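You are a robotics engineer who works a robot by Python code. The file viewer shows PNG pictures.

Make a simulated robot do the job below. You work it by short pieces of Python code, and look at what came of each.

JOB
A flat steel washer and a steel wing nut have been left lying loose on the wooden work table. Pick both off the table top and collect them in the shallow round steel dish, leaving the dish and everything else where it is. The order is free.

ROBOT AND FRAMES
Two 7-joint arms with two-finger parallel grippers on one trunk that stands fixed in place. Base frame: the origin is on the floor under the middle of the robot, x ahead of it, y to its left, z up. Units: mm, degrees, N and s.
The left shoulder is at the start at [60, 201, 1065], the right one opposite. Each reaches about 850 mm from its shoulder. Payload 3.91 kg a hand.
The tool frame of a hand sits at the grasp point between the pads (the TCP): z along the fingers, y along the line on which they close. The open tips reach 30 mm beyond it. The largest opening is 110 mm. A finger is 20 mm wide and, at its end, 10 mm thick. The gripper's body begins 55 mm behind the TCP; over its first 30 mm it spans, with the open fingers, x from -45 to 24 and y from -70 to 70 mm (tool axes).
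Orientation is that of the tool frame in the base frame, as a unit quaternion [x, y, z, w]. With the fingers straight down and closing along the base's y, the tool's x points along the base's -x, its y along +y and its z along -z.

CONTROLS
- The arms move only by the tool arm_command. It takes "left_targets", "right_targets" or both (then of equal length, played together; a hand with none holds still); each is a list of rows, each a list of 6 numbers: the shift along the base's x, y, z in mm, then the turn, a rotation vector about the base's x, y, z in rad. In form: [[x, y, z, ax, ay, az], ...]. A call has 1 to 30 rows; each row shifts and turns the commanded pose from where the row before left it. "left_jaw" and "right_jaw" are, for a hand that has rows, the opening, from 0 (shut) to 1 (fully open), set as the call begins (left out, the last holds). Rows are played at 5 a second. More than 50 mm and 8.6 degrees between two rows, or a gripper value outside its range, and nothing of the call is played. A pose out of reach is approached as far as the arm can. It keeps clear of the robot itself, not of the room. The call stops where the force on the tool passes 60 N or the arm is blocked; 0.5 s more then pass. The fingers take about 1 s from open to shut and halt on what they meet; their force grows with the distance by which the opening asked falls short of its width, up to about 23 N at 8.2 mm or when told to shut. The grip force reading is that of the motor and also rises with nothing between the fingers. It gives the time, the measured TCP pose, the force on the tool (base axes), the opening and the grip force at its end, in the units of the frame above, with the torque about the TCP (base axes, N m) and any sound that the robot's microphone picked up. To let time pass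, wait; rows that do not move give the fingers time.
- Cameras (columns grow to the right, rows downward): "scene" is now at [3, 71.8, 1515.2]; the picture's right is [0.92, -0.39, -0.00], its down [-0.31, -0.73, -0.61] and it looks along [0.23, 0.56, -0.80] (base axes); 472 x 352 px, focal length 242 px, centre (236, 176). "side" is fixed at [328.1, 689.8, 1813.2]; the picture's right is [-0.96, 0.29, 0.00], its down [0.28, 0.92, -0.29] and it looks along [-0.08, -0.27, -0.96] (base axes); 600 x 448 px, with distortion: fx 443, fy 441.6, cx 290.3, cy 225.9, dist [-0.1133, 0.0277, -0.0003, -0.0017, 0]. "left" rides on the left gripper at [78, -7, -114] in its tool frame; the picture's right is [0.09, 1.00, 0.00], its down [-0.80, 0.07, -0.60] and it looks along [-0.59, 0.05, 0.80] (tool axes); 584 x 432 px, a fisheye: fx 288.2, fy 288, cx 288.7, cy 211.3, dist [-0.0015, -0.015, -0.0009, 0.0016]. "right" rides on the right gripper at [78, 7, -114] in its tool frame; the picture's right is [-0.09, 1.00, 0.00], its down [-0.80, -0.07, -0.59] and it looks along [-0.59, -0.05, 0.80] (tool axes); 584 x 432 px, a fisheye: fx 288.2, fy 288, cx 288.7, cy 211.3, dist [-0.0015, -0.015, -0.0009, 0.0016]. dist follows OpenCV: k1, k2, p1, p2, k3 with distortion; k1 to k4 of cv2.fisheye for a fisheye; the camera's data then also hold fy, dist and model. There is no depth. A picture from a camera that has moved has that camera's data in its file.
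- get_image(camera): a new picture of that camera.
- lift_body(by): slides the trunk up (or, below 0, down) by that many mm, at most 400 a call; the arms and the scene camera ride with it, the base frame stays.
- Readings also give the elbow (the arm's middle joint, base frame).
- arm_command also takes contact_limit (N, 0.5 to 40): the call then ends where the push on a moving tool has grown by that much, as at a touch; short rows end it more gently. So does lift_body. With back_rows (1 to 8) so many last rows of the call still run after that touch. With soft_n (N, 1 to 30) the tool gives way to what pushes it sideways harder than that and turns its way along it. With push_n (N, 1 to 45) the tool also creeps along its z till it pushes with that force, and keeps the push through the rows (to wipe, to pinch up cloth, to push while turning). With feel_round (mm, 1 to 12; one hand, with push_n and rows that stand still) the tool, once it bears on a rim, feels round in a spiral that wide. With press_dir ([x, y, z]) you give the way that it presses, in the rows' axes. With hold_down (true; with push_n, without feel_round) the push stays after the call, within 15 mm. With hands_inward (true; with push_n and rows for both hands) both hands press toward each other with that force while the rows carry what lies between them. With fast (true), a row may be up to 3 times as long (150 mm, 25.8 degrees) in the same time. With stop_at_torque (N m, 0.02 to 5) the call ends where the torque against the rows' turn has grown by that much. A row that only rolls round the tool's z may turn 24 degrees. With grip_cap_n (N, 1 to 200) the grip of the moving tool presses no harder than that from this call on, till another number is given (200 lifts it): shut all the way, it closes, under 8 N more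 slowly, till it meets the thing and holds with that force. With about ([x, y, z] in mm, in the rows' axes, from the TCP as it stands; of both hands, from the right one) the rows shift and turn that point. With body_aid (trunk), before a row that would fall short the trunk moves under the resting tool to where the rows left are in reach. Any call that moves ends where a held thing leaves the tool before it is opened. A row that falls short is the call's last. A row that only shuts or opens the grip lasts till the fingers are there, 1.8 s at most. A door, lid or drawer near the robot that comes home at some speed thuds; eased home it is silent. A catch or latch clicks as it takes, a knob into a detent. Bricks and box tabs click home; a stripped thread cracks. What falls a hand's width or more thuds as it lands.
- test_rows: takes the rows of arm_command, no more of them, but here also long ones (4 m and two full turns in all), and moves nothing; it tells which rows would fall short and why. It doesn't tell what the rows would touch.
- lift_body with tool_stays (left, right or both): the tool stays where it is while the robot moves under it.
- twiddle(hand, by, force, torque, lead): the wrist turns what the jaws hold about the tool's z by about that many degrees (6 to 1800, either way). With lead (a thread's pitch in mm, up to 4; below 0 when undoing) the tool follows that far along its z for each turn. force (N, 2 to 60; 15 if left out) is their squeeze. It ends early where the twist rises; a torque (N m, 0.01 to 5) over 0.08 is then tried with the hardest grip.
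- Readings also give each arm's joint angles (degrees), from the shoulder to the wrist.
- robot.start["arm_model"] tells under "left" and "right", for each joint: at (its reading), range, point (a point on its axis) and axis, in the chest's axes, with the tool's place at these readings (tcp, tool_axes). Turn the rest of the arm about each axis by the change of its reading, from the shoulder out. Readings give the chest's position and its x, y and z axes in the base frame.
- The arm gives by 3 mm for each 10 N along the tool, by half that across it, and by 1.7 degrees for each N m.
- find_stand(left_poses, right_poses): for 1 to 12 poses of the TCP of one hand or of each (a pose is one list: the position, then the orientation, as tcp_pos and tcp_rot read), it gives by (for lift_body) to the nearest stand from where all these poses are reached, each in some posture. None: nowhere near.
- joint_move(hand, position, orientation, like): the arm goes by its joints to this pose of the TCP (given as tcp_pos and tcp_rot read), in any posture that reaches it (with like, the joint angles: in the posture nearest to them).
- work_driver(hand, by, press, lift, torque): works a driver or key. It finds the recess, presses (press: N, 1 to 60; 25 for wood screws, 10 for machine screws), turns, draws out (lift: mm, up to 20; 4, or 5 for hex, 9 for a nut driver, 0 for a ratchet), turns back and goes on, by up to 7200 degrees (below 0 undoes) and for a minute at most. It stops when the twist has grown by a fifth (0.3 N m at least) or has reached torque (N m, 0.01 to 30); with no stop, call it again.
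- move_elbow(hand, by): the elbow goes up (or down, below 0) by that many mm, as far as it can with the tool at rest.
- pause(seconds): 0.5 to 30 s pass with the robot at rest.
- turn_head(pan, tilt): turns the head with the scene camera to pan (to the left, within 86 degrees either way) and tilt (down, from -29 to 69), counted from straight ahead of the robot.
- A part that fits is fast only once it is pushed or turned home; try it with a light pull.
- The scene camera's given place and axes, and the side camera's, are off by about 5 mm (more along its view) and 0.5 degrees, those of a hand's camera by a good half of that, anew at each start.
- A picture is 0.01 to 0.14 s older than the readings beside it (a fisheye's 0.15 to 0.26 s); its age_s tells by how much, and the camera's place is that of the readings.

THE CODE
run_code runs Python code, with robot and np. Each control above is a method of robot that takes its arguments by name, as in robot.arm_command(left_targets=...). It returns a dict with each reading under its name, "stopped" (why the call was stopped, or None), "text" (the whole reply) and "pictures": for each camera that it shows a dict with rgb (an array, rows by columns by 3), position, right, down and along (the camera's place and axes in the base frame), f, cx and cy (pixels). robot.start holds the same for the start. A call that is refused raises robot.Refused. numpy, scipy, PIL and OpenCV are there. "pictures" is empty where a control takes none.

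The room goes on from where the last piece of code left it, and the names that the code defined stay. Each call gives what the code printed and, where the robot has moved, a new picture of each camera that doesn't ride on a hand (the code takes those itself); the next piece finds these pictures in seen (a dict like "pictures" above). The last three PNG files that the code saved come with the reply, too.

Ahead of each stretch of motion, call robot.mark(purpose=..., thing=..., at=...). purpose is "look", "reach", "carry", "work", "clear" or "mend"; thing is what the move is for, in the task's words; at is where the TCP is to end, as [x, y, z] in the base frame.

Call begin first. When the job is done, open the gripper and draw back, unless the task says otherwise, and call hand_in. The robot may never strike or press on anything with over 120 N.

Request:
begin()

```text
The code runs in /workdir/runs/start0.
t: 0.0
left_tcp_pos: [269.3, 397.7, 1096.6]
left_tcp_rot: [-0.001, 1.0, 0.0, 0.0]
left_ft_force: [-0.1, 0.0, -0.3]
left_ft_torque: [-0.05, 0.0, -0.04]
left_grip_width: 110.0
left_gripper_force: 0.1
left_joint angles: [22.3, -13.5, -3.4, 110.4, -19.5, 74.9, -21.9]
left_elbow: [-14.5, 286.6, 1382.7]
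right_tcp_pos: [443.5, 0.4, 1083.9]
right_tcp_rot: [0.0, 1.0, 0.001, 0.0]
right_ft_force: [0.5, 0.4, -0.2]
right_ft_torque: [-0.02, 0.0, 0.01]
right_grip_width: 110.1
right_gripper_force: 0.1
right_joint angles: [-38.8, 33.8, -5.9, 82.9, -13.8, 75.1, 38.4]
right_elbow: [204.8, -187.9, 1368.5]
trunk travel left (down, up): [-509.0, 81.0]
chest position: [1.4, 0.3, 1064.2]
chest axes: [[1.0, -0.0002, -0.002], [0.0002, 1.0, 0.0001], [0.002, -0.0001, 1.0]]
head pan, tilt: [67.3, 52.7]
at 0 s; pictures: scene, side
```

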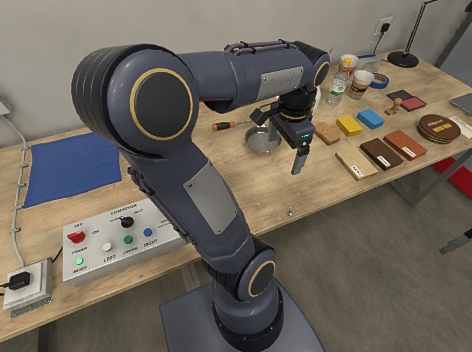

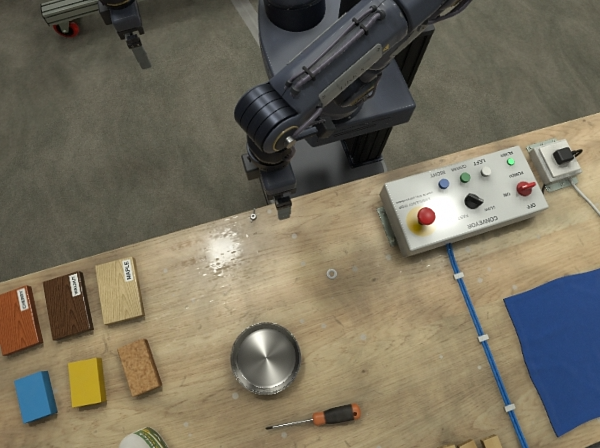

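```python
from PIL import Image
import cv2
print(robot.start.keys())
P={}
for c in ['scene','side','left','right']:
    r=robot.get_image(camera=c)
    P[c]=r['pictures'][c]
    print(c,{k:v for k,v in P[c].items() if k!='rgb'})
def crop(p,box,s,name):
    im=Image.fromarray(p['rgb']).crop(box)
    im=im.resize((int(im.width*s),int(im.height*s)),Image.BICUBIC); im.save(name)
crop(P['side'],(200,180,380,420),5,'a.png')
crop(P['scene'],(220,100,340,240),7,'b.png')
crop(P['left'],(0,0,584,432),2,'c.png')
print(robot.start['arm_model'])
```

```text
dict_keys(['stopped', 'text', 't', 'left_tcp_pos', 'left_tcp_rot', 'left_ft_force', 'left_ft_torque', 'left_grip_width', 'left_gripper_force', 'left_joint angles', 'left_elbow', 'right_tcp_pos', 'right_tcp_rot', 'right_ft_force', 'right_ft_torque', 'right_grip_width', 'right_gripper_force', 'right_joint angles', 'right_elbow', 'trunk travel left (down, up)', 'chest position', 'chest axes', 'head pan, tilt', 'pictures', 'arm_model'])
scene {'position': array([   3. ,   71.8, 1515.2]), 'right': array([ 0.9225, -0.3859, -0.0018]), 'down': array([-0.308 , -0.7335, -0.6059]), 'along': array([ 0.2325,  0.5596, -0.7955]), 'f': 242.0, 'cx': 236.0, 'cy': 176.0, 'age_s': 0.016}
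side {'position': array([ 328.1,  689.8, 1813.2]), 'right': array([-0.9572,  0.2894,  0.    ]), 'down': array([ 0.2773,  0.9171, -0.2865]), 'along': array([-0.0829, -0.2743, -0.9581]), 'f': 443.0, 'cx': 290.3, 'cy': 225.9, 'fy': 441.6, 'dist': array([-0.1133,  0.0277, -0.0003, -0.0017,  0.    ]), 'model': 'radial', 'age_s': 0.033}
left {'position': array([ 190.7,  390.7, 1211.3]), 'right': array([-8.820e-02,  9.961e-01,  3.000e-04]), 'down': array([0.8012, 0.0708, 0.5942]), 'along': array([ 0.5919,  0.0526, -0.8043]), 'f': 288.2, 'cx': 288.7, 'cy': 211.3, 'fy': 288.0, 'dist': array([-0.0015, -0.015 , -0.0009,  0.0016]), 'model': 'fisheye', 'age_s': 0.165}
right {'position': array([ 366.6,    5.9, 1197.9]), 'right': array([ 0.0866,  0.9963, -0.    ]), 'down': array([ 0.8014, -0.0696,  0.594 ]), 'along': array([ 0.5918, -0.0514, -0.8045]), 'f': 288.2, 'cx': 288.7, 'cy': 211.3, 'fy': 288.0, 'dist': array([-0.0015, -0.015 , -0.0009,  0.0016]), 'model': 'fisheye', 'age_s': 0.163}
{'left': {'at': [22.3, -13.49, -3.39, 110.38, -19.47, 74.91, -21.89], 'range': [[-129.0, 129.0], [-84.0, 118.0], [-147.0, 147.0], [2.0, 152.0], [-164.0, 164.0], [-115.0, 115.0], [-172.0, 172.0]], 'point': [[58.2, 146.3, -151.0], [57.9, 201.5, 0.2], [35.8, 226.8, 95.9], [-15.7, 286.1, 319.1], [73.8, 322.0, 293.3], [264.1, 398.4, 238.6], [264.3, 398.4, 168.6]], 'axis': [[-0.0019, 0.343, 0.9394], [-0.3788, 0.8691, -0.3181], [0.2177, -0.2503, -0.9434], [-0.4313, 0.8424, -0.3231], [-0.8966, -0.3601, 0.2578], [-0.373, 0.9278, -0.0011], [-0.0029, 0.0, 1.0]], 'slides': [False, False, False, False, False, False, False], 'tcp': [264.7, 398.4, 33.6], 'tool_axes': [[-1.0, -0.0002, -0.0029], [-0.0002, 1.0, 0.0], [0.0029, 0.0, -1.0]]}, 'right': {'at': [-38.8, 33.77, -5.92, 82.89, -13.79, 75.14, 38.4], 'range': [[-129.0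, 129.0], [-84.0, 118.0], [-147.0, 147.0], [2.0, 152.0], [-164.0, 164.0], [-115.0, 115.0], [-172.0, 172.0]], 'point': [[58.2, -146.2, -151.0], [57.9, -201.3, 0.2], [101.6, -197.1, 91.6], [203.7, -187.1, 304.8], [279.4, -127.1, 279.5], [440.1, 0.5, 225.7], [440.4, 0.6, 155.7]], 'axis': [[0.0019, 0.3429, -0.9394], [-0.6271, 0.7321, 0.266], [0.4314, 0.0422, 0.9012], [-0.5569, 0.7983, 0.2292], [0.7577, 0.6013, -0.2536], [-0.6219, 0.7831, -0.0014], [0.0032, 0.0008, -1.0]], 'slides': [False, False, False, False, False, False, False], 'tcp': [440.8, 0.7, 20.7], 'tool_axes': [[-1.0, -0.001, -0.0032], [-0.001, 1.0, 0.0008], [0.0032, 0.0008, -1.0]]}}
at 0 s; pictures: a.png, b.png, c.png
```

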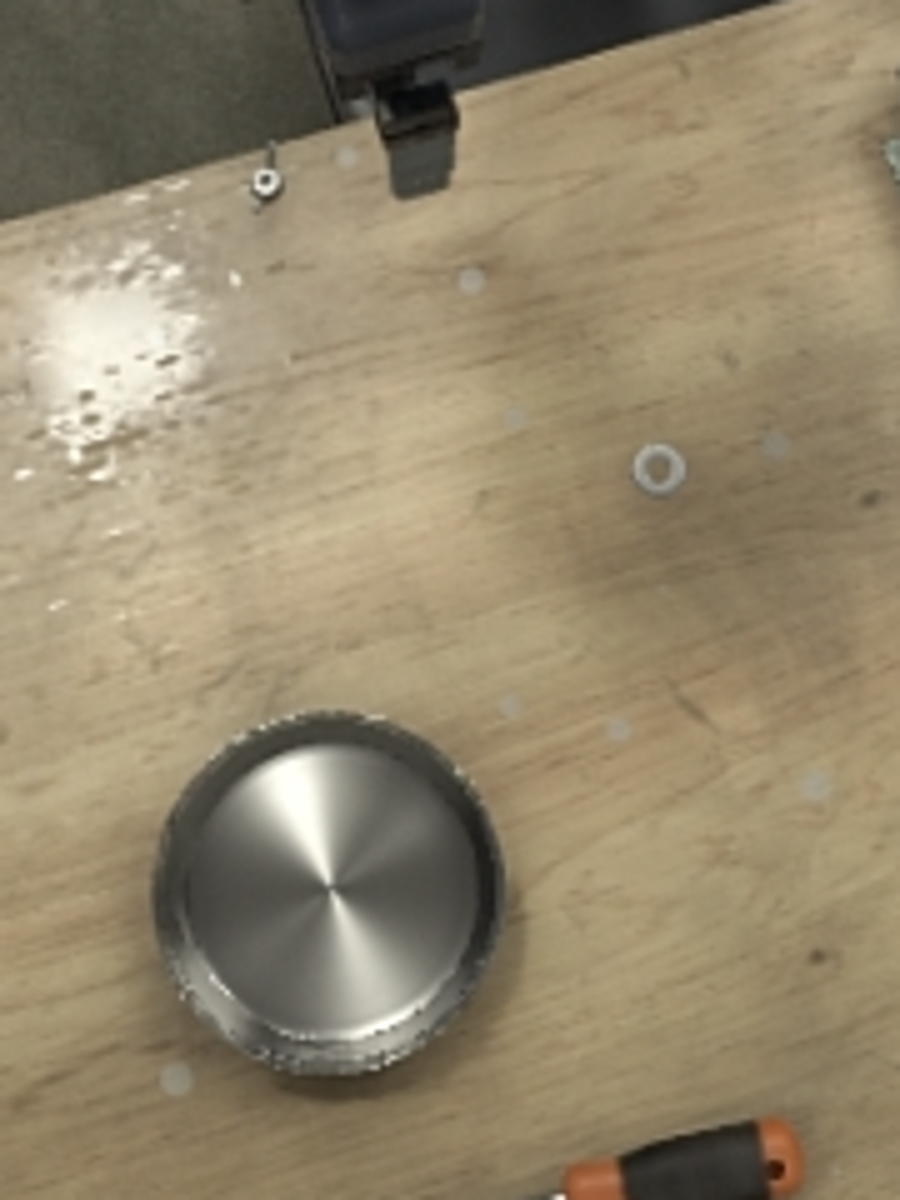

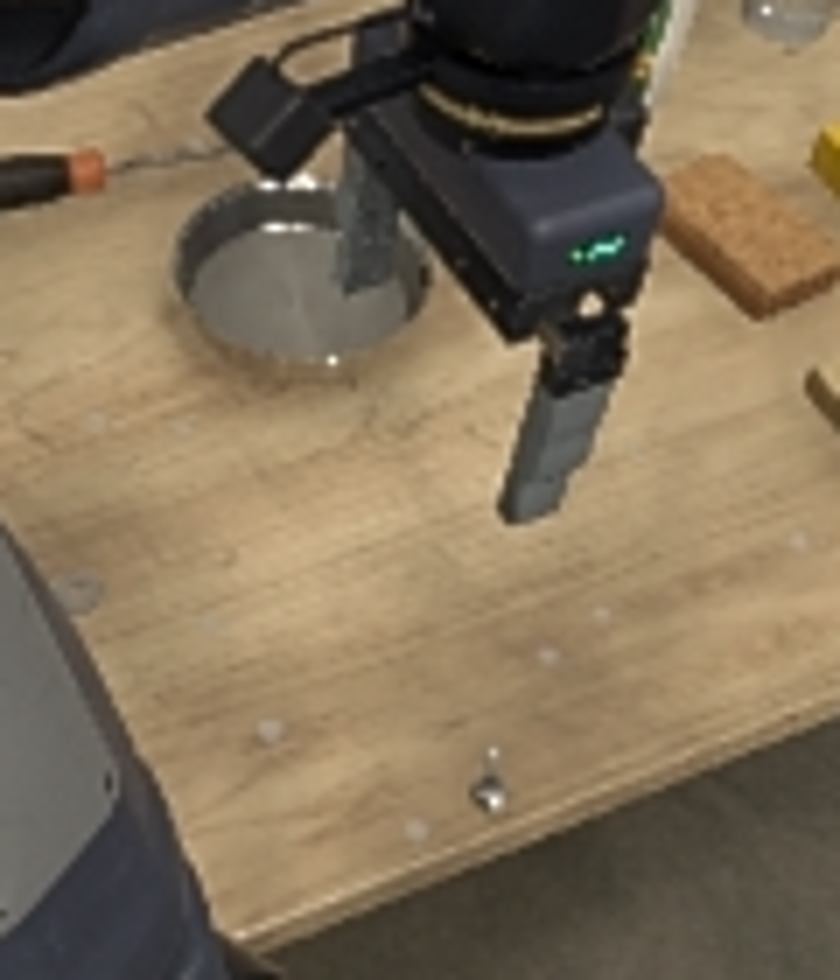

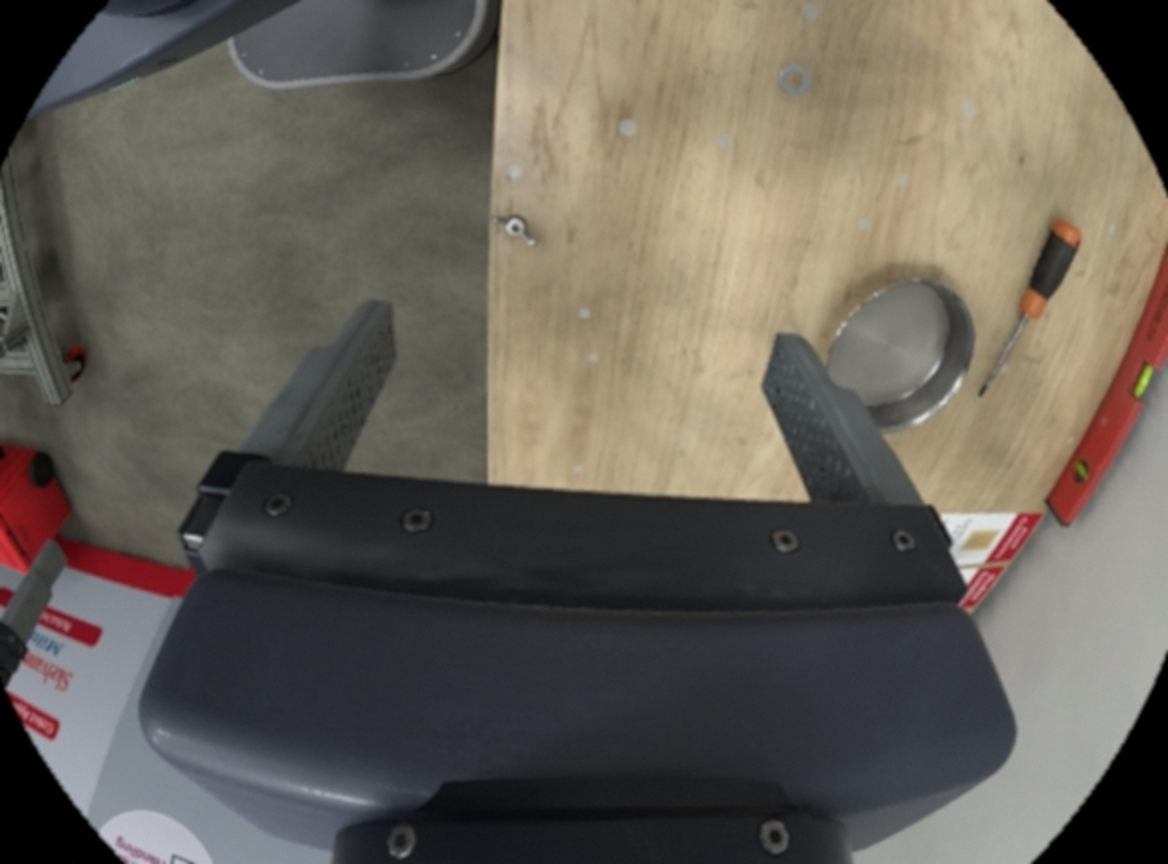

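```python
from scipy.spatial.transform import Rotation as Rot
def ray(p,u,v):
    K=np.array([[p['f'],0,p['cx']],[0,p.get('fy',p['f']),p['cy']],[0,0,1.]])
    pt=np.array([[[u,v]]],float)
    m=p.get('model')
    if m=='fisheye': n=cv2.fisheye.undistortPoints(pt,K,np.array(p['dist'],float))[0,0]
    elif m: n=cv2.undistortPoints(pt,K,np.array(p['dist'],float))[0,0]
    else: n=np.array([(u-p['cx'])/p['f'],(v-p['cy'])/p['f']])
    d=n[0]*p['right']+n[1]*p['down']+p['along']
    return np.array(p['position'],float),d/np.linalg.norm(d)
def proj(p,X):
    X=np.atleast_2d(X).astype(float)
    K=np.array([[p['f'],0,p['cx']],[0,p.get('fy',p['f']),p['cy']],[0,0,1.]])
    c=(X-p['position'])@np.array([p['right'],p['down'],p['along']]).T
    m=p.get('model')
    if m=='fisheye': return cv2.fisheye.projectPoints(c[None],np.zeros(3),np.zeros(3),K,np.array(p['dist'],float))[0].reshape(-1,2)
    return cv2.projectPoints(c,np.zeros(3),np.zeros(3),K,np.array(p['dist'],float) if m else None)[0].reshape(-1,2)
def tri(rs):
    A=np.zeros((3,3));b=np.zeros(3)
    for o,d in rs:
        M=np.eye(3)-np.outer(d,d);A+=M;b+=M@o
    X=np.linalg.solve(A,b)
    return X,[round(float(np.linalg.norm(np.cross(X-o,d))),1) for o,d in rs]
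def onz(r,z):
    o,d=r; return o+d*(z-o[2])/d[2]
S=lambda x,y:ray(P['side'],x/5+200-.5,y/5+180-.5)
C=lambda x,y:ray(P['scene'],x/7+220-.5,y/7+100-.5)
L=lambda x,y:ray(P['left'],x/2-.5,y/2-.5)
obs={'nut':[S(266,181),L(514,228),C(490,795)],'washer':[S(659,469),L(794,79),C(80,594)],'dish':[S(332,888),L(884,343),C(298,300)],
'A':[S(470,281),L(628,128),C(271,731)],'B':[S(346,156),L(515,172),C(416,831)],'C':[S(513,418),L(725,142),C(213,626)],'D':[S(618,730),L(902,181),C(97,422)],'E':[S(511,705),L(863,224),C(183,430)]}
np.set_printoptions(precision=1,suppress=True)
for k,r in obs.items(): print(k,tri(r),tri(r[:2]),tri([r[0],r[2]]))
crop(P['left'],(230,90,290,140),16,'a.png')
crop(P['side'],(238,201,268,231),30,'b.png')
crop(P['right'],(0,0,584,432),2,'c.png')
```

```text
nut (array([315.5, 355.8, 812.3]), [4.9, 0.1, 5.0]) (array([318.3, 353.7, 808.4]), [2.2, 2.2]) (array([315.5, 355.9, 812.2]), [5.0, 5.0])
washer (array([180.9, 539.6, 807.9]), [3.1, 0.8, 3.2]) (array([182.2, 538.8, 806.9]), [1.6, 1.6]) (array([181.1, 540. , 808.3]), [3.1, 3.1])
dish (array([375.7, 676.7, 812.9]), [3.9, 4.6, 6.9]) (array([378.9, 675.7, 805.7]), [0.9, 0.9]) (array([374.8, 677.8, 817.5]), [4.8, 4.8])
A (array([237. , 429. , 807.4]), [4.3, 0.5, 4.3]) (array([238.8, 427.7, 805.5]), [2.2, 2.2]) (array([237.1, 429.2, 807.5]), [4.3, 4.3])
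B (array([275.2, 353.9, 809.5]), [5.2, 0.6, 4.6]) (array([277.6, 351.8, 805. ]), [2.8, 2.8]) (array([275.4, 353.8, 809.7]), [4.9, 4.9])
C (array([237.3, 497.4, 805.1]), [4.0, 0.2, 3.8]) (array([238.9, 496.6, 805.8]), [2.1, 2.1]) (array([237.3, 497.4, 805. ]), [3.9, 3.9])
D (array([235.3, 647.2, 803.6]), [2.9, 1.0, 3.9]) (array([236.9, 646.2, 803.2]), [1.0, 1.0]) (array([234.9, 647.5, 804.2]), [3.4, 3.4])
E (array([277.6, 622.7, 803.6]), [3.3, 1.6, 4.8]) (array([279.6, 621.5, 802.3]), [1.0, 1.0]) (array([277. , 623.1, 804.5]), [4.0, 4.0])
at 0 s; pictures: a.png, b.png, c.png
```

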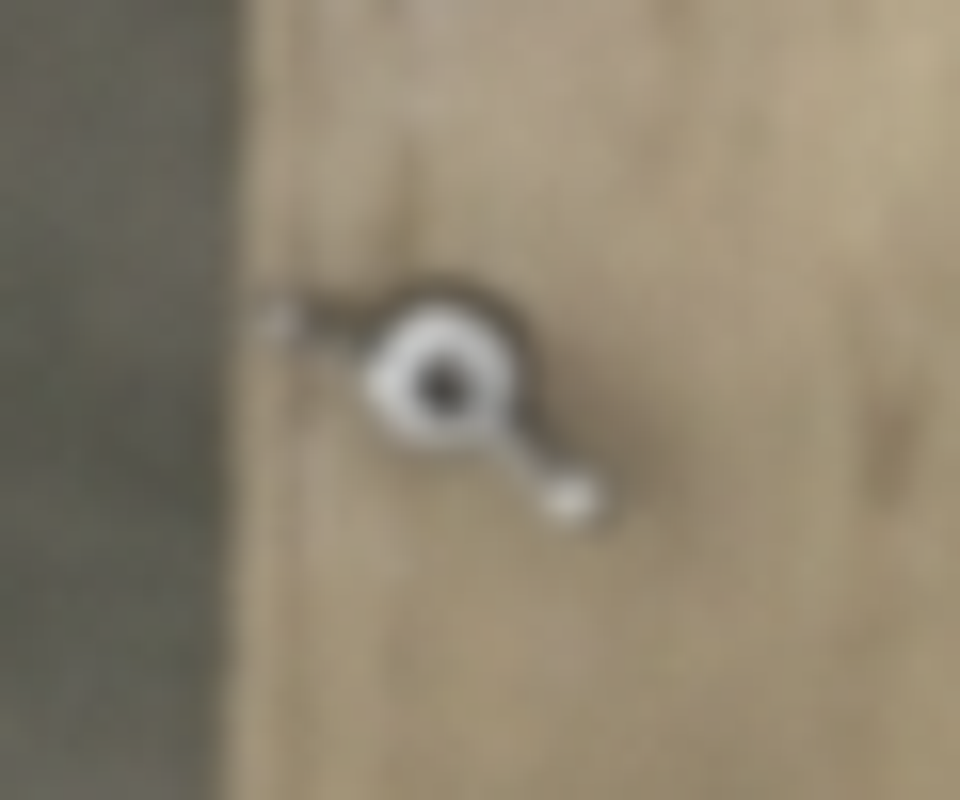

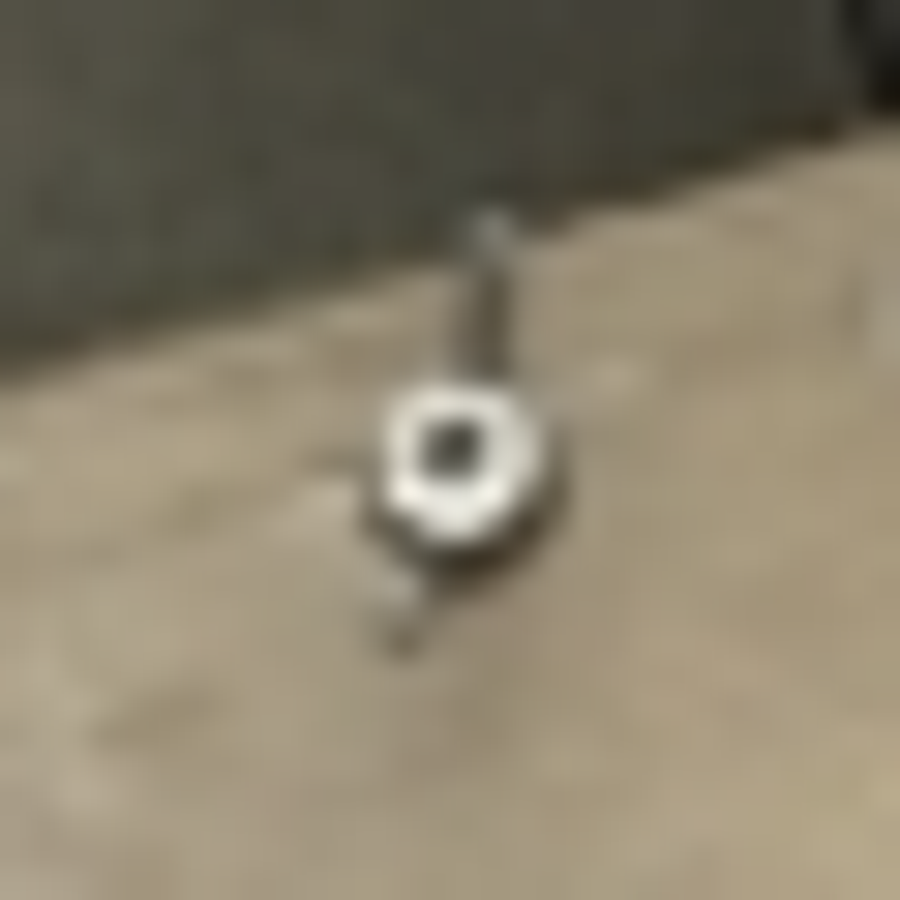

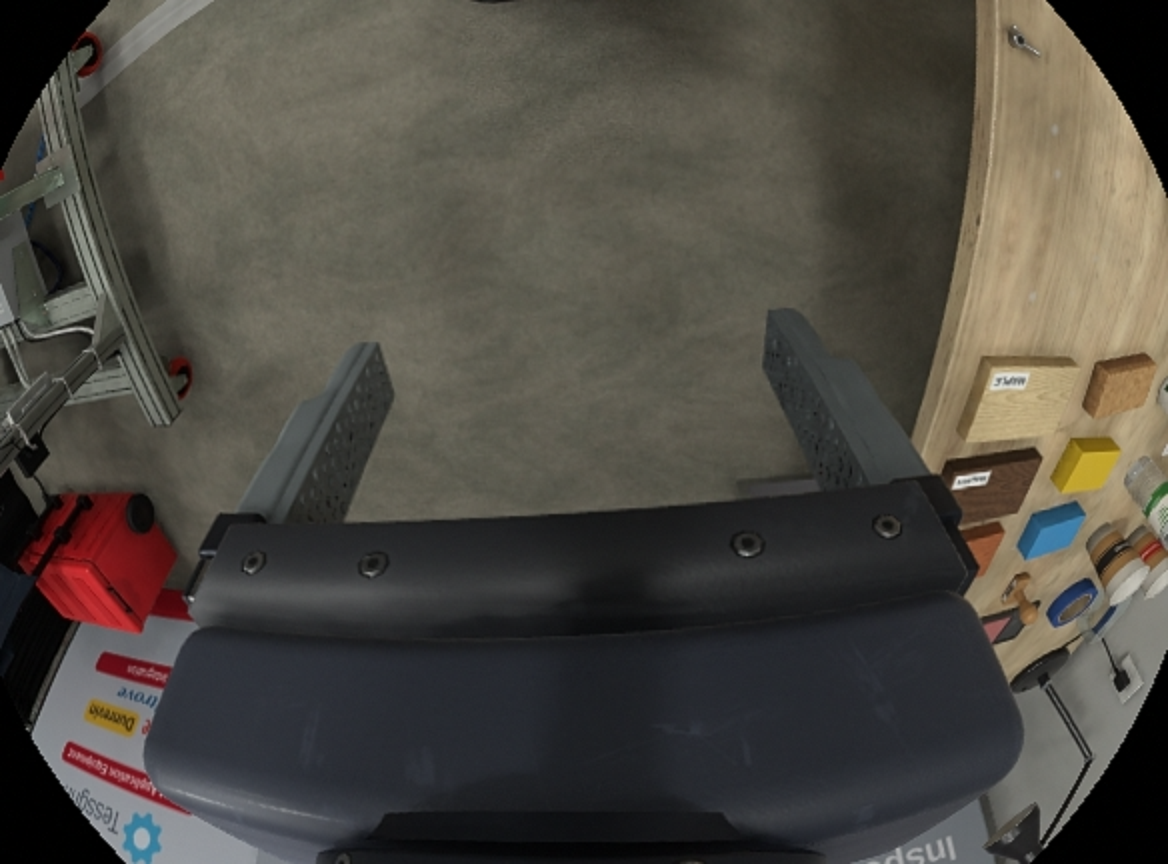

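```python
Rr=lambda x,y:ray(P['right'],x/2-.5,y/2-.5)
print('nut4',tri(obs['nut']+[Rr(1020,39)]), tri([obs['nut'][1],Rr(1020,39)]))
print('dot',tri([L(585,313),Rr(1054,130),C(548,655)]),tri([L(585,313),Rr(1054,130)]),tri([L(593,358),Rr(1057,174)]),tri([L(579,469),Rr(1032,297)]))
w1=onz(ray(P['left'],283/16+229.5,320/16+89.5),820);w2=onz(ray(P['left'],570/16+229.5,497/16+89.5),820)
print(w1,w2,np.linalg.norm(w2-w1),np.degrees(np.arctan2(*(w2-w1)[[1,0]])))
w1=onz(ray(P['side'],490/30+237.5,225/30+200.5),820);w2=onz(ray(P['side'],395/30+237.5,640/30+200.5),820)
print(w1,w2,np.linalg.norm(w2-w1),np.degrees(np.arctan2(*(w2-w1)[[1,0]])))
print('washer d',np.linalg.norm(onz(S(633,469),806)-onz(S(686,469),806)))
for z in (825,835,845):
    print(z,[onz(S(*q),z) for q in [(152,895),(507,890),(330,710),(335,1076)]],[onz(C(*q),z) for q in [(175,265),(432,275),(300,182),(305,365)]])
def pose(r,h='left'): return np.array(r[h+'_tcp_pos'],float),Rot.from_quat(r[h+'_tcp_rot'])
R0=Rot.from_quat([0,1,0,0])
def yawR(d): return Rot.from_euler('z',d,degrees=True)*R0
def mkrows(p0,Ra,ctrl,Rb,step=35,astep=7,nmin=3):
    # Bezier path through control points with eased speed
    cp=np.array([p0]+list(ctrl),float)
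    from scipy.special import comb
    t=np.linspace(0,1,400);n=len(cp)-1
    B=sum(comb(n,i)*(t**i*(1-t)**(n-i))[:,None]*cp[i] for i in range(n+1))
    s=np.r_[0,np.cumsum(np.linalg.norm(np.diff(B,axis=0),axis=1))]
    rv=(Rb*Ra.inv()).as_rotvec()
    N=int(max(nmin,np.ceil(1.5*s[-1]/step),np.ceil(1.5*np.degrees(np.linalg.norm(rv))/astep)))
    u=np.linspace(0,1,N+1);e=3*u**2-2*u**3
    Q=np.stack([np.interp(e*s[-1],s,B[:,k]) for k in range(3)],1)
    return [list(map(float,np.r_[Q[i+1]-Q[i],rv*(e[i+1]-e[i])])) for i in range(N)]
p,R=pose(robot.start)
rows=mkrows(p,R,[[316,355,1000],[316,355,895]],yawR(63),astep=8)
print(len(rows))
print(robot.test_rows(left_targets=rows+[[0,0,-60,0,0,0],[0,0,80,0,0,0],[60,322,0,0,0,0],[0,0,-75,0,0,0],[0,0,75,0,0,0],[-195,-138,0,0,0,0],[0,0,-82,0,0,0]])['text'])
```

```text
nut4 (array([316.8, 355. , 806.5]), [4.6, 0.7, 6.4, 2.8]) (array([317.5, 354.7, 803.3]), [0.9, 0.9])
dot (array([387.8, 417.3, 792.9]), [3.8, 3.3, 6.5]) (array([388.6, 413.5, 792.2]), [0.3, 0.3]) (array([428.8, 424. , 793.2]), [0.5, 0.5]) (array([553.4, 423.5, 791.9]), [0.1, 0.1])
[308.  343.1 820. ] [323.  369.1 820. ] 30.03633639324759 60.00822197514811
[312.  337.9 820. ] [328.3 369.  820. ] 35.05947739997328 62.293638931347125
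washer d 24.496708889924513
825 [array([454.1, 656.3, 825. ]), array([306.6, 698.3, 825. ]), array([358.4, 601.8, 825. ]), array([399.2, 751.3, 825. ])] [array([313.2, 726.8, 825. ]), array([447.2, 661.4, 825. ]), array([412.7, 763.4, 825. ]), array([347.5, 626.3, 825. ])]
835 [array([452.9, 656.6, 835. ]), array([306.9, 698.2, 835. ]), array([358.1, 602.7, 835. ]), array([398.5, 750.7, 835. ])] [array([308.7, 717.3, 835. ]), array([440.8, 652.9, 835. ]), array([406.7, 753.4, 835. ]), array([342.5, 618.3, 835. ])]
845 [array([451.6, 657. , 845. ]), array([307.1, 698.1, 845. ]), array([357.8, 603.6, 845. ]), array([397.8, 750.1, 845. ])] [array([304.2, 707.8, 845. ]), array([434.3, 644.4, 845. ]), array([400.8, 743.4, 845. ]), array([337.5, 610.2, 845. ])]
12
every row is in reach
at 0 s; pictures: scene, side
```

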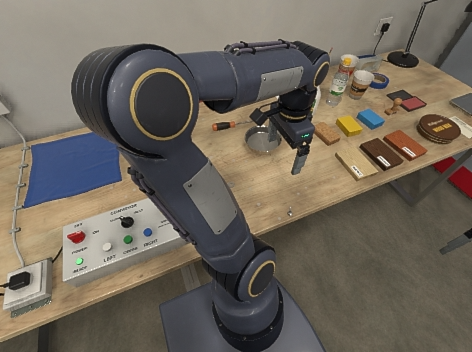

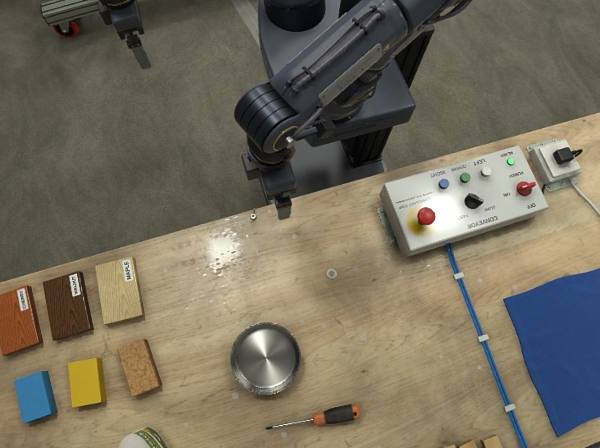

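```python
robot.mark(purpose='reach',thing='wing nut',at=[317,355,830])
rows=mkrows(p,R,[[317,355,1000],[317,355,885]],yawR(61),astep=8)
r=robot.arm_command(left_targets=rows,left_jaw=40/110)
print(r['text'])
g=robot.get_image(camera='left');H1=g['pictures']['left']
print({k:v for k,v in H1.items() if k!='rgb'})
crop(H1,(0,0,584,432),2,'a.png')
crop(H1,(220,80,380,200),7,'b.png')
```

```text
t: 3.5
left_tcp_pos: [315.4, 354.1, 886.8]
left_tcp_rot: [-0.505, 0.863, 0.0, -0.002]
left_ft_force: [-0.2, 0.4, -0.1]
left_ft_torque: [0.02, 0.03, 0.0]
left_grip_width: 40.2
left_gripper_force: 0.1
left_joint angles: [22.8, 16.5, -6.0, 125.5, -30.8, 32.1, 57.7]
left_elbow: [150.3, 344.8, 1356.9]
right_tcp_pos: [443.0, 0.6, 1083.9]
right_tcp_rot: [0.0, 1.0, 0.001, -0.001]
right_ft_force: [-0.2, -0.4, -0.2]
right_ft_torque: [0.0, 0.0, 0.01]
right_grip_width: 110.1
right_gripper_force: 0.1
right_joint angles: [-38.8, 33.7, -5.9, 83.0, -13.8, 75.1, 38.5]
right_elbow: [204.8, -187.9, 1368.5]
left joints allow a turn about the tool's z of: [250.0, -200.0]
trunk travel left (down, up): [-509.0, 81.0]
chest position: [1.7, 0.4, 1064.2]
chest axes: [[1.0, 0.0, -0.0023], [0.0, 1.0, 0.0], [0.0023, 0.0, 1.0]]
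head pan, tilt: [67.3, 52.7]
{'position': array([ 283. ,  282.9, 1000.3]), 'right': array([-0.9,  0.4,  0. ]), 'down': array([0.3, 0.7, 0.6]), 'along': array([ 0.2,  0.5, -0.8]), 'f': 288.2, 'cx': 288.7, 'cy': 211.3, 'fy': 288.0, 'dist': array([-0., -0., -0.,  0.]), 'model': 'fisheye', 'age_s': 0.164}
at 3 s; pictures: scene, side, a.png, b.png
```

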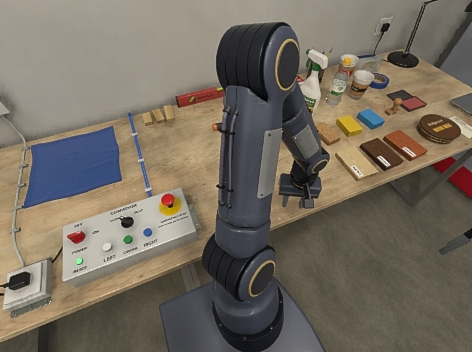

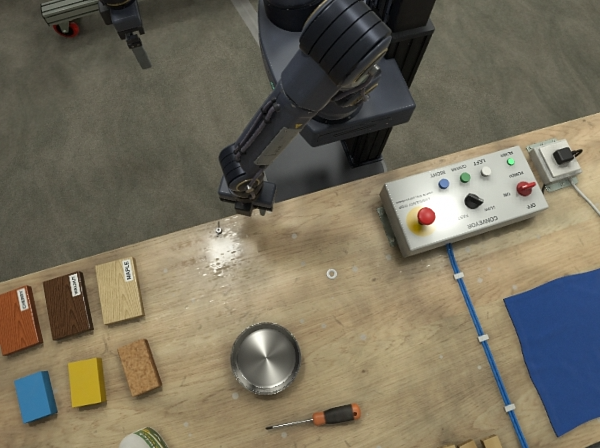

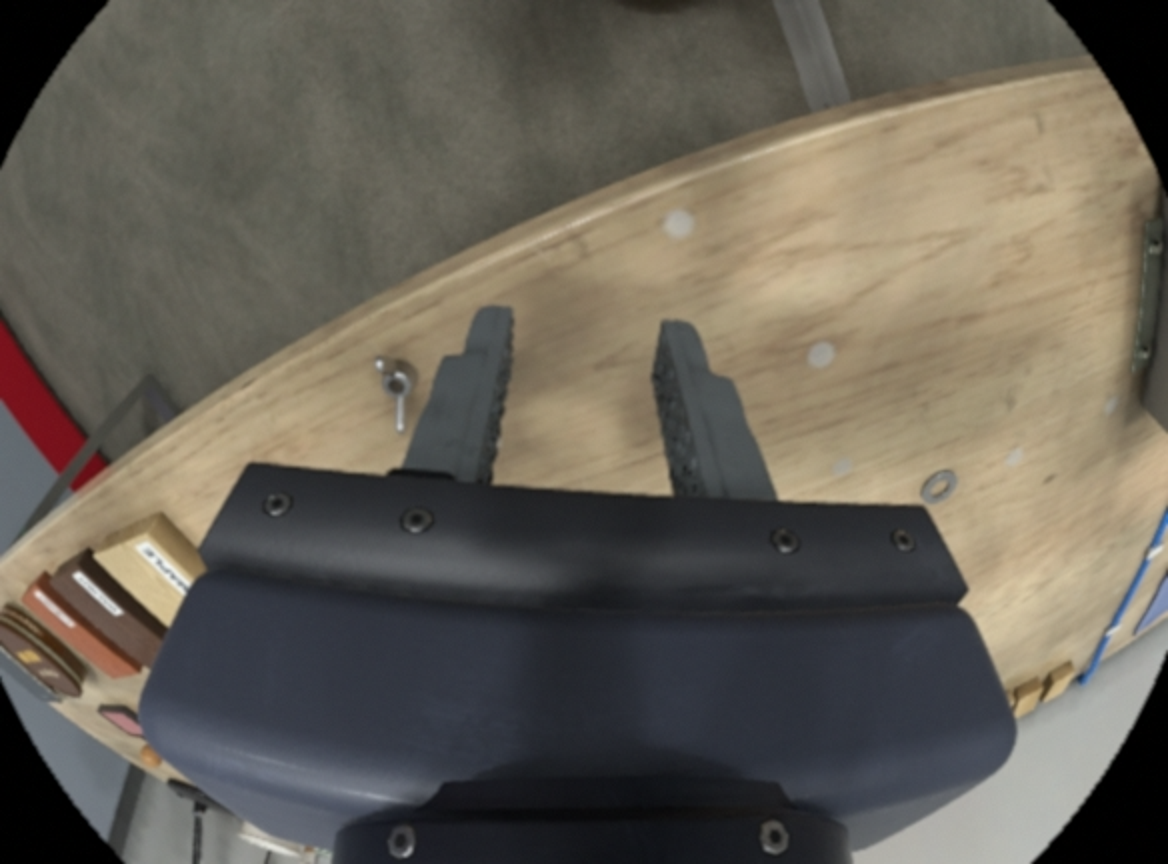

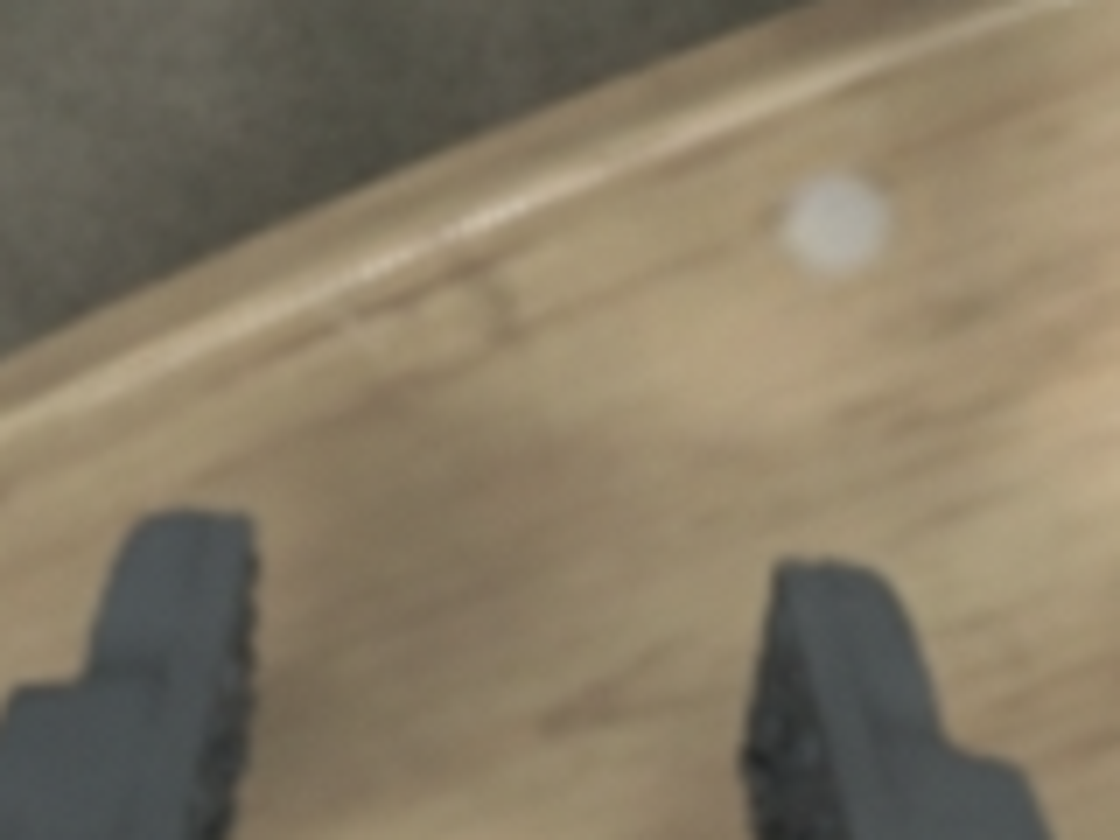

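```python
import time
s1=seen['side']
time.sleep(1)
g=robot.get_image(camera='left');H1b=g['pictures']['left'];print(g.get('t'),g.get('left_tcp_pos'),g.get('left_tcp_rot'))
s2=robot.get_image(camera='side')['pictures']['side']
rr=robot.get_image(camera='right')['pictures']['right']
L1=lambda x,y:ray(H1,x/2-.5,y/2-.5)
print('B',tri([L(515,172),L1(679,224)]),'A',tri([L(628,128),L1(821,355)]),'C',tri([L(725,142),L1(843,466)]),'washer',tri([L(794,79),L1(939,487)]))
print('nut',onz(L1(396,384),805))
crop(H1b,(168,160,228,230),14,'a.png')
im=Image.new('RGB',(1200,600))
for i,s in enumerate([s1,s2]): im.paste(Image.fromarray(s['rgb']).crop((200,210,240,250)).resize((600,600),Image.BICUBIC),(600*i,0))
im.save('b.png')
crop(rr,(464,0,584,120),8,'c.png')
```

```text
None None None
B (array([275.3, 352.2, 798. ]), [1.9, 1.9]) A (array([236.2, 428.6, 797.7]), [1.8, 1.8]) C (array([236. , 498.8, 796.7]), [2.2, 2.2]) washer (array([179.3, 541.7, 798.2]), [1.3, 1.3])
nut [402.  363.3 805. ]
at 3 s; pictures: a.png, b.png, c.png
```

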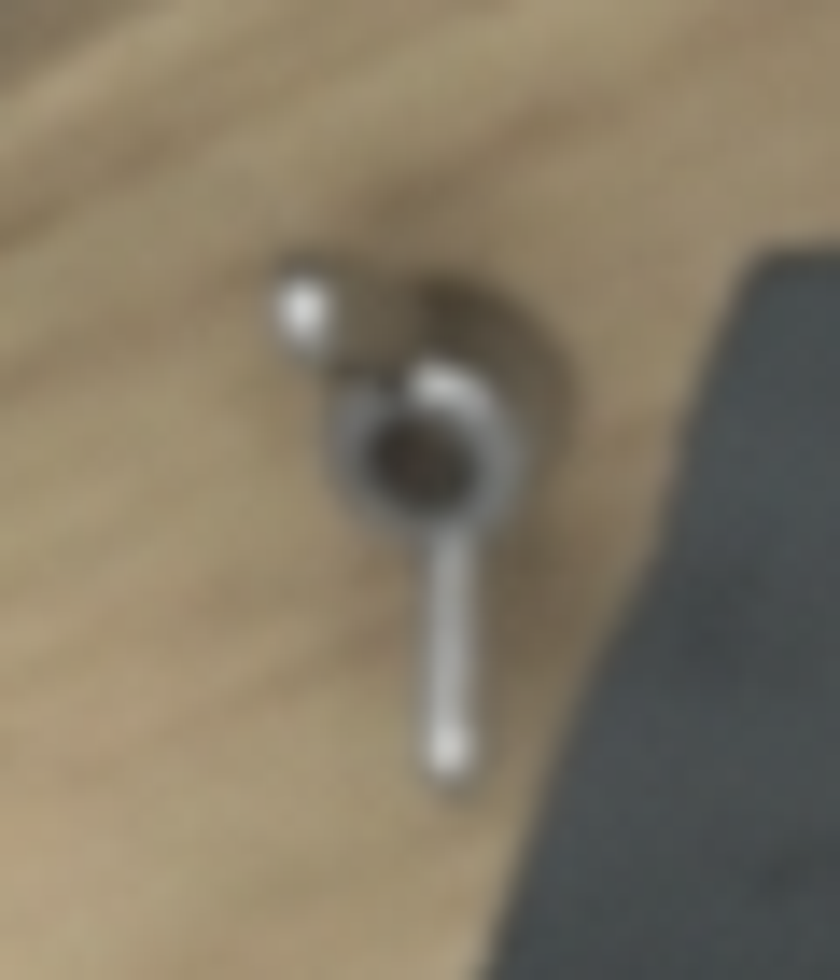

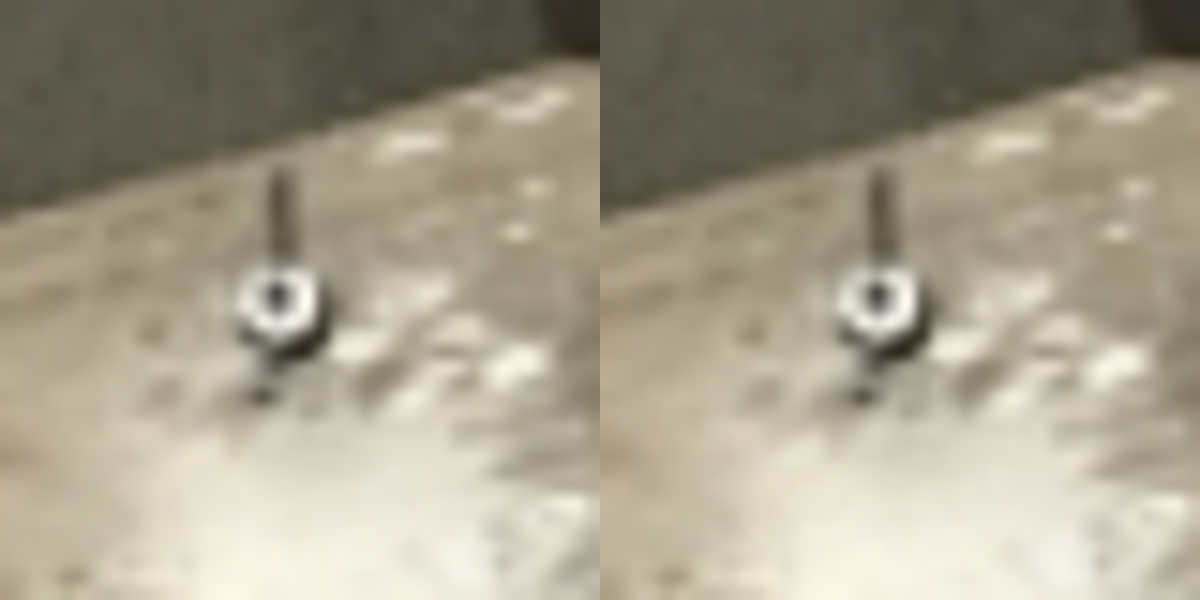

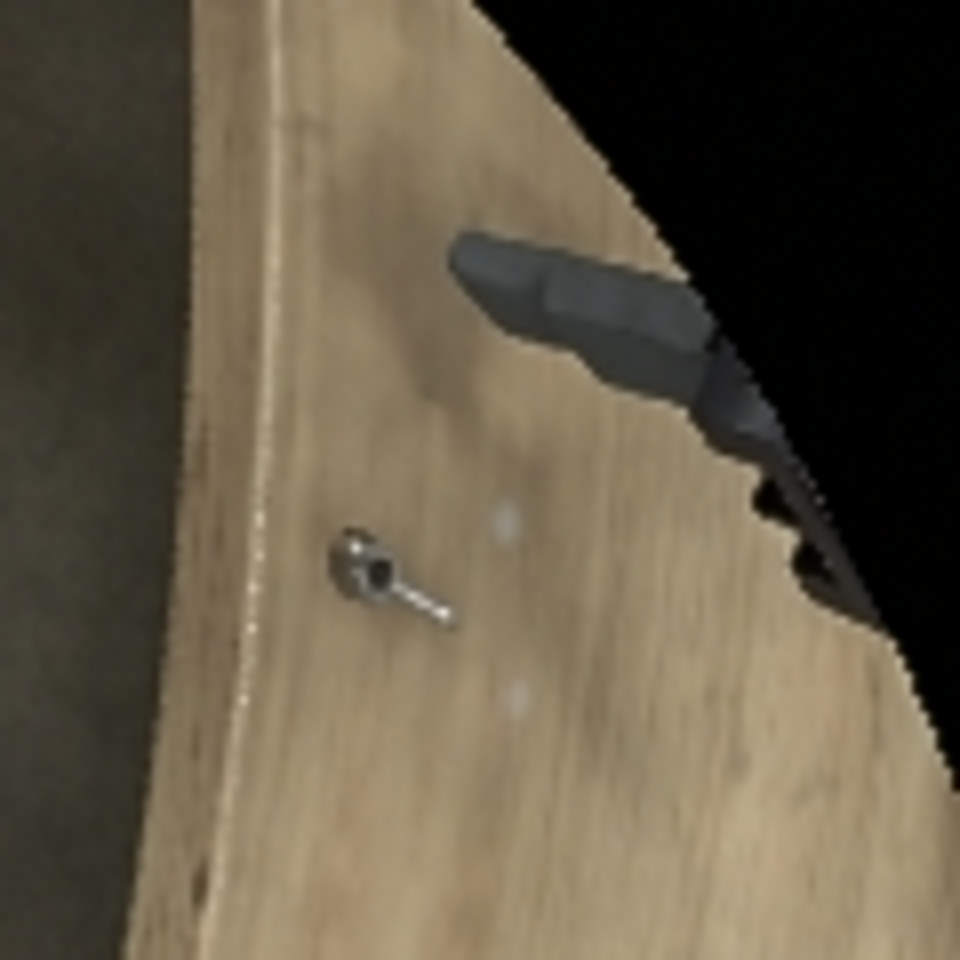

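```python
a=lambda x,y:ray(H1b,x/14+167.5,y/14+159.5)
b=lambda x,y:ray(s1,x/15+199.5,y/15+209.5)
c=lambda x,y:ray(rr,x/8+463.5,y/8-.5)
print('top',tri([a(424,460),b(278,297),c(379,574)]),tri([a(424,460),c(379,574)]),onz(a(424,460),807))
w1=onz(a(303,311),814);w2=onz(a(449,750),814);print(w1,w2,(w1+w2)/2,np.linalg.norm(w2-w1),np.degrees(np.arctan2(*(w2-w1)[[1,0]])))
w1=onz(b(281,170),820);w2=onz(b(262,398),820);print(w1,w2,np.linalg.norm(w2-w1),np.degrees(np.arctan2(*(w2-w1)[[1,0]])))
print(H1['position'],H1b['position'])
p,R=pose(r)
for y in (-20.1,20.1):
    for x in (10,-10):
        print(x,y,(proj(H1,p+R.apply([x,y,30]))[0]+.5-[220,80])*7)
print(R.inv().apply(H1['position']-p))
```

```text
top (array([405.2, 362.1, 805.7]), [3.6, 3.2, 0.5]) (array([405.9, 366.8, 799.8]), [0.6, 0.6]) [401.  363.3 807. ]
[397.6 349.1 814. ] [407.2 378.  814. ] [402.4 363.6 814. ] 30.45852564095663 71.70775800473581
[400.9 344.4 820. ] [412.8 379.7 820. ] 37.232968943046615 71.27122470779304
[ 283.   282.9 1000.3] [ 283.   282.9 1000.3]
10 -20.1 [236.7 526.6]
-10 -20.1 [231.1 743.2]
10 20.1 [745.6 566.7]
-10 20.1 [709.3 778.6]
[  78.3   -6.4 -113.2]
at 3 s; pictures: none, as the robot has not moved
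```

```python
cmd_p=np.array([317,355,885.]);cmd_R=yawR(61)
def go(ctrl,Rb=None,step=35,astep=8,nmin=3,**kw):
    global cmd_p,cmd_R,r
    Rb=cmd_R if Rb is None else Rb
    rows=mkrows(cmd_p,cmd_R,ctrl,Rb,step,astep,nmin)
    r=robot.arm_command(left_targets=rows,**kw)
    cmd_p=np.array(ctrl[-1],float);cmd_R=Rb
    if r['stopped']: cmd_p=pose(r)[0]
    show(r);return r
def show(r):
    print('\n'.join(l for l in r['text'].split('\n') if not l.startswith(('right','chest','head','trunk'))),'| stopped:',r['stopped'])
r1=r
robot.mark(purpose='reach',thing='wing nut',at=[403,362,829])
go([[395,361,882],[403.5,362.5,858]],yawR(71),step=30)
r2=r
H2=robot.get_image(camera='left')['pictures']['left']
crop(H2,(0,0,584,432),2,'a.png')
crop(H2,(220,100,380,220),7,'b.png')
```

```text
t: 4.9
left_tcp_pos: [402.2, 363.4, 859.5]
left_tcp_rot: [-0.579, 0.815, 0.001, -0.001]
left_ft_force: [0.0, 0.3, 0.4]
left_ft_torque: [0.0, 0.0, 0.01]
left_grip_width: 40.2
left_gripper_force: 0.0
left_joint angles: [18.8, 30.1, -6.7, 109.2, -26.5, 35.2, 67.5]
left_elbow: [222.8, 351.5, 1321.5]
left joints allow a turn about the tool's z of: [270.0, -180.0] | stopped: None
at 5 s; pictures: scene, side, a.png, b.png
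```

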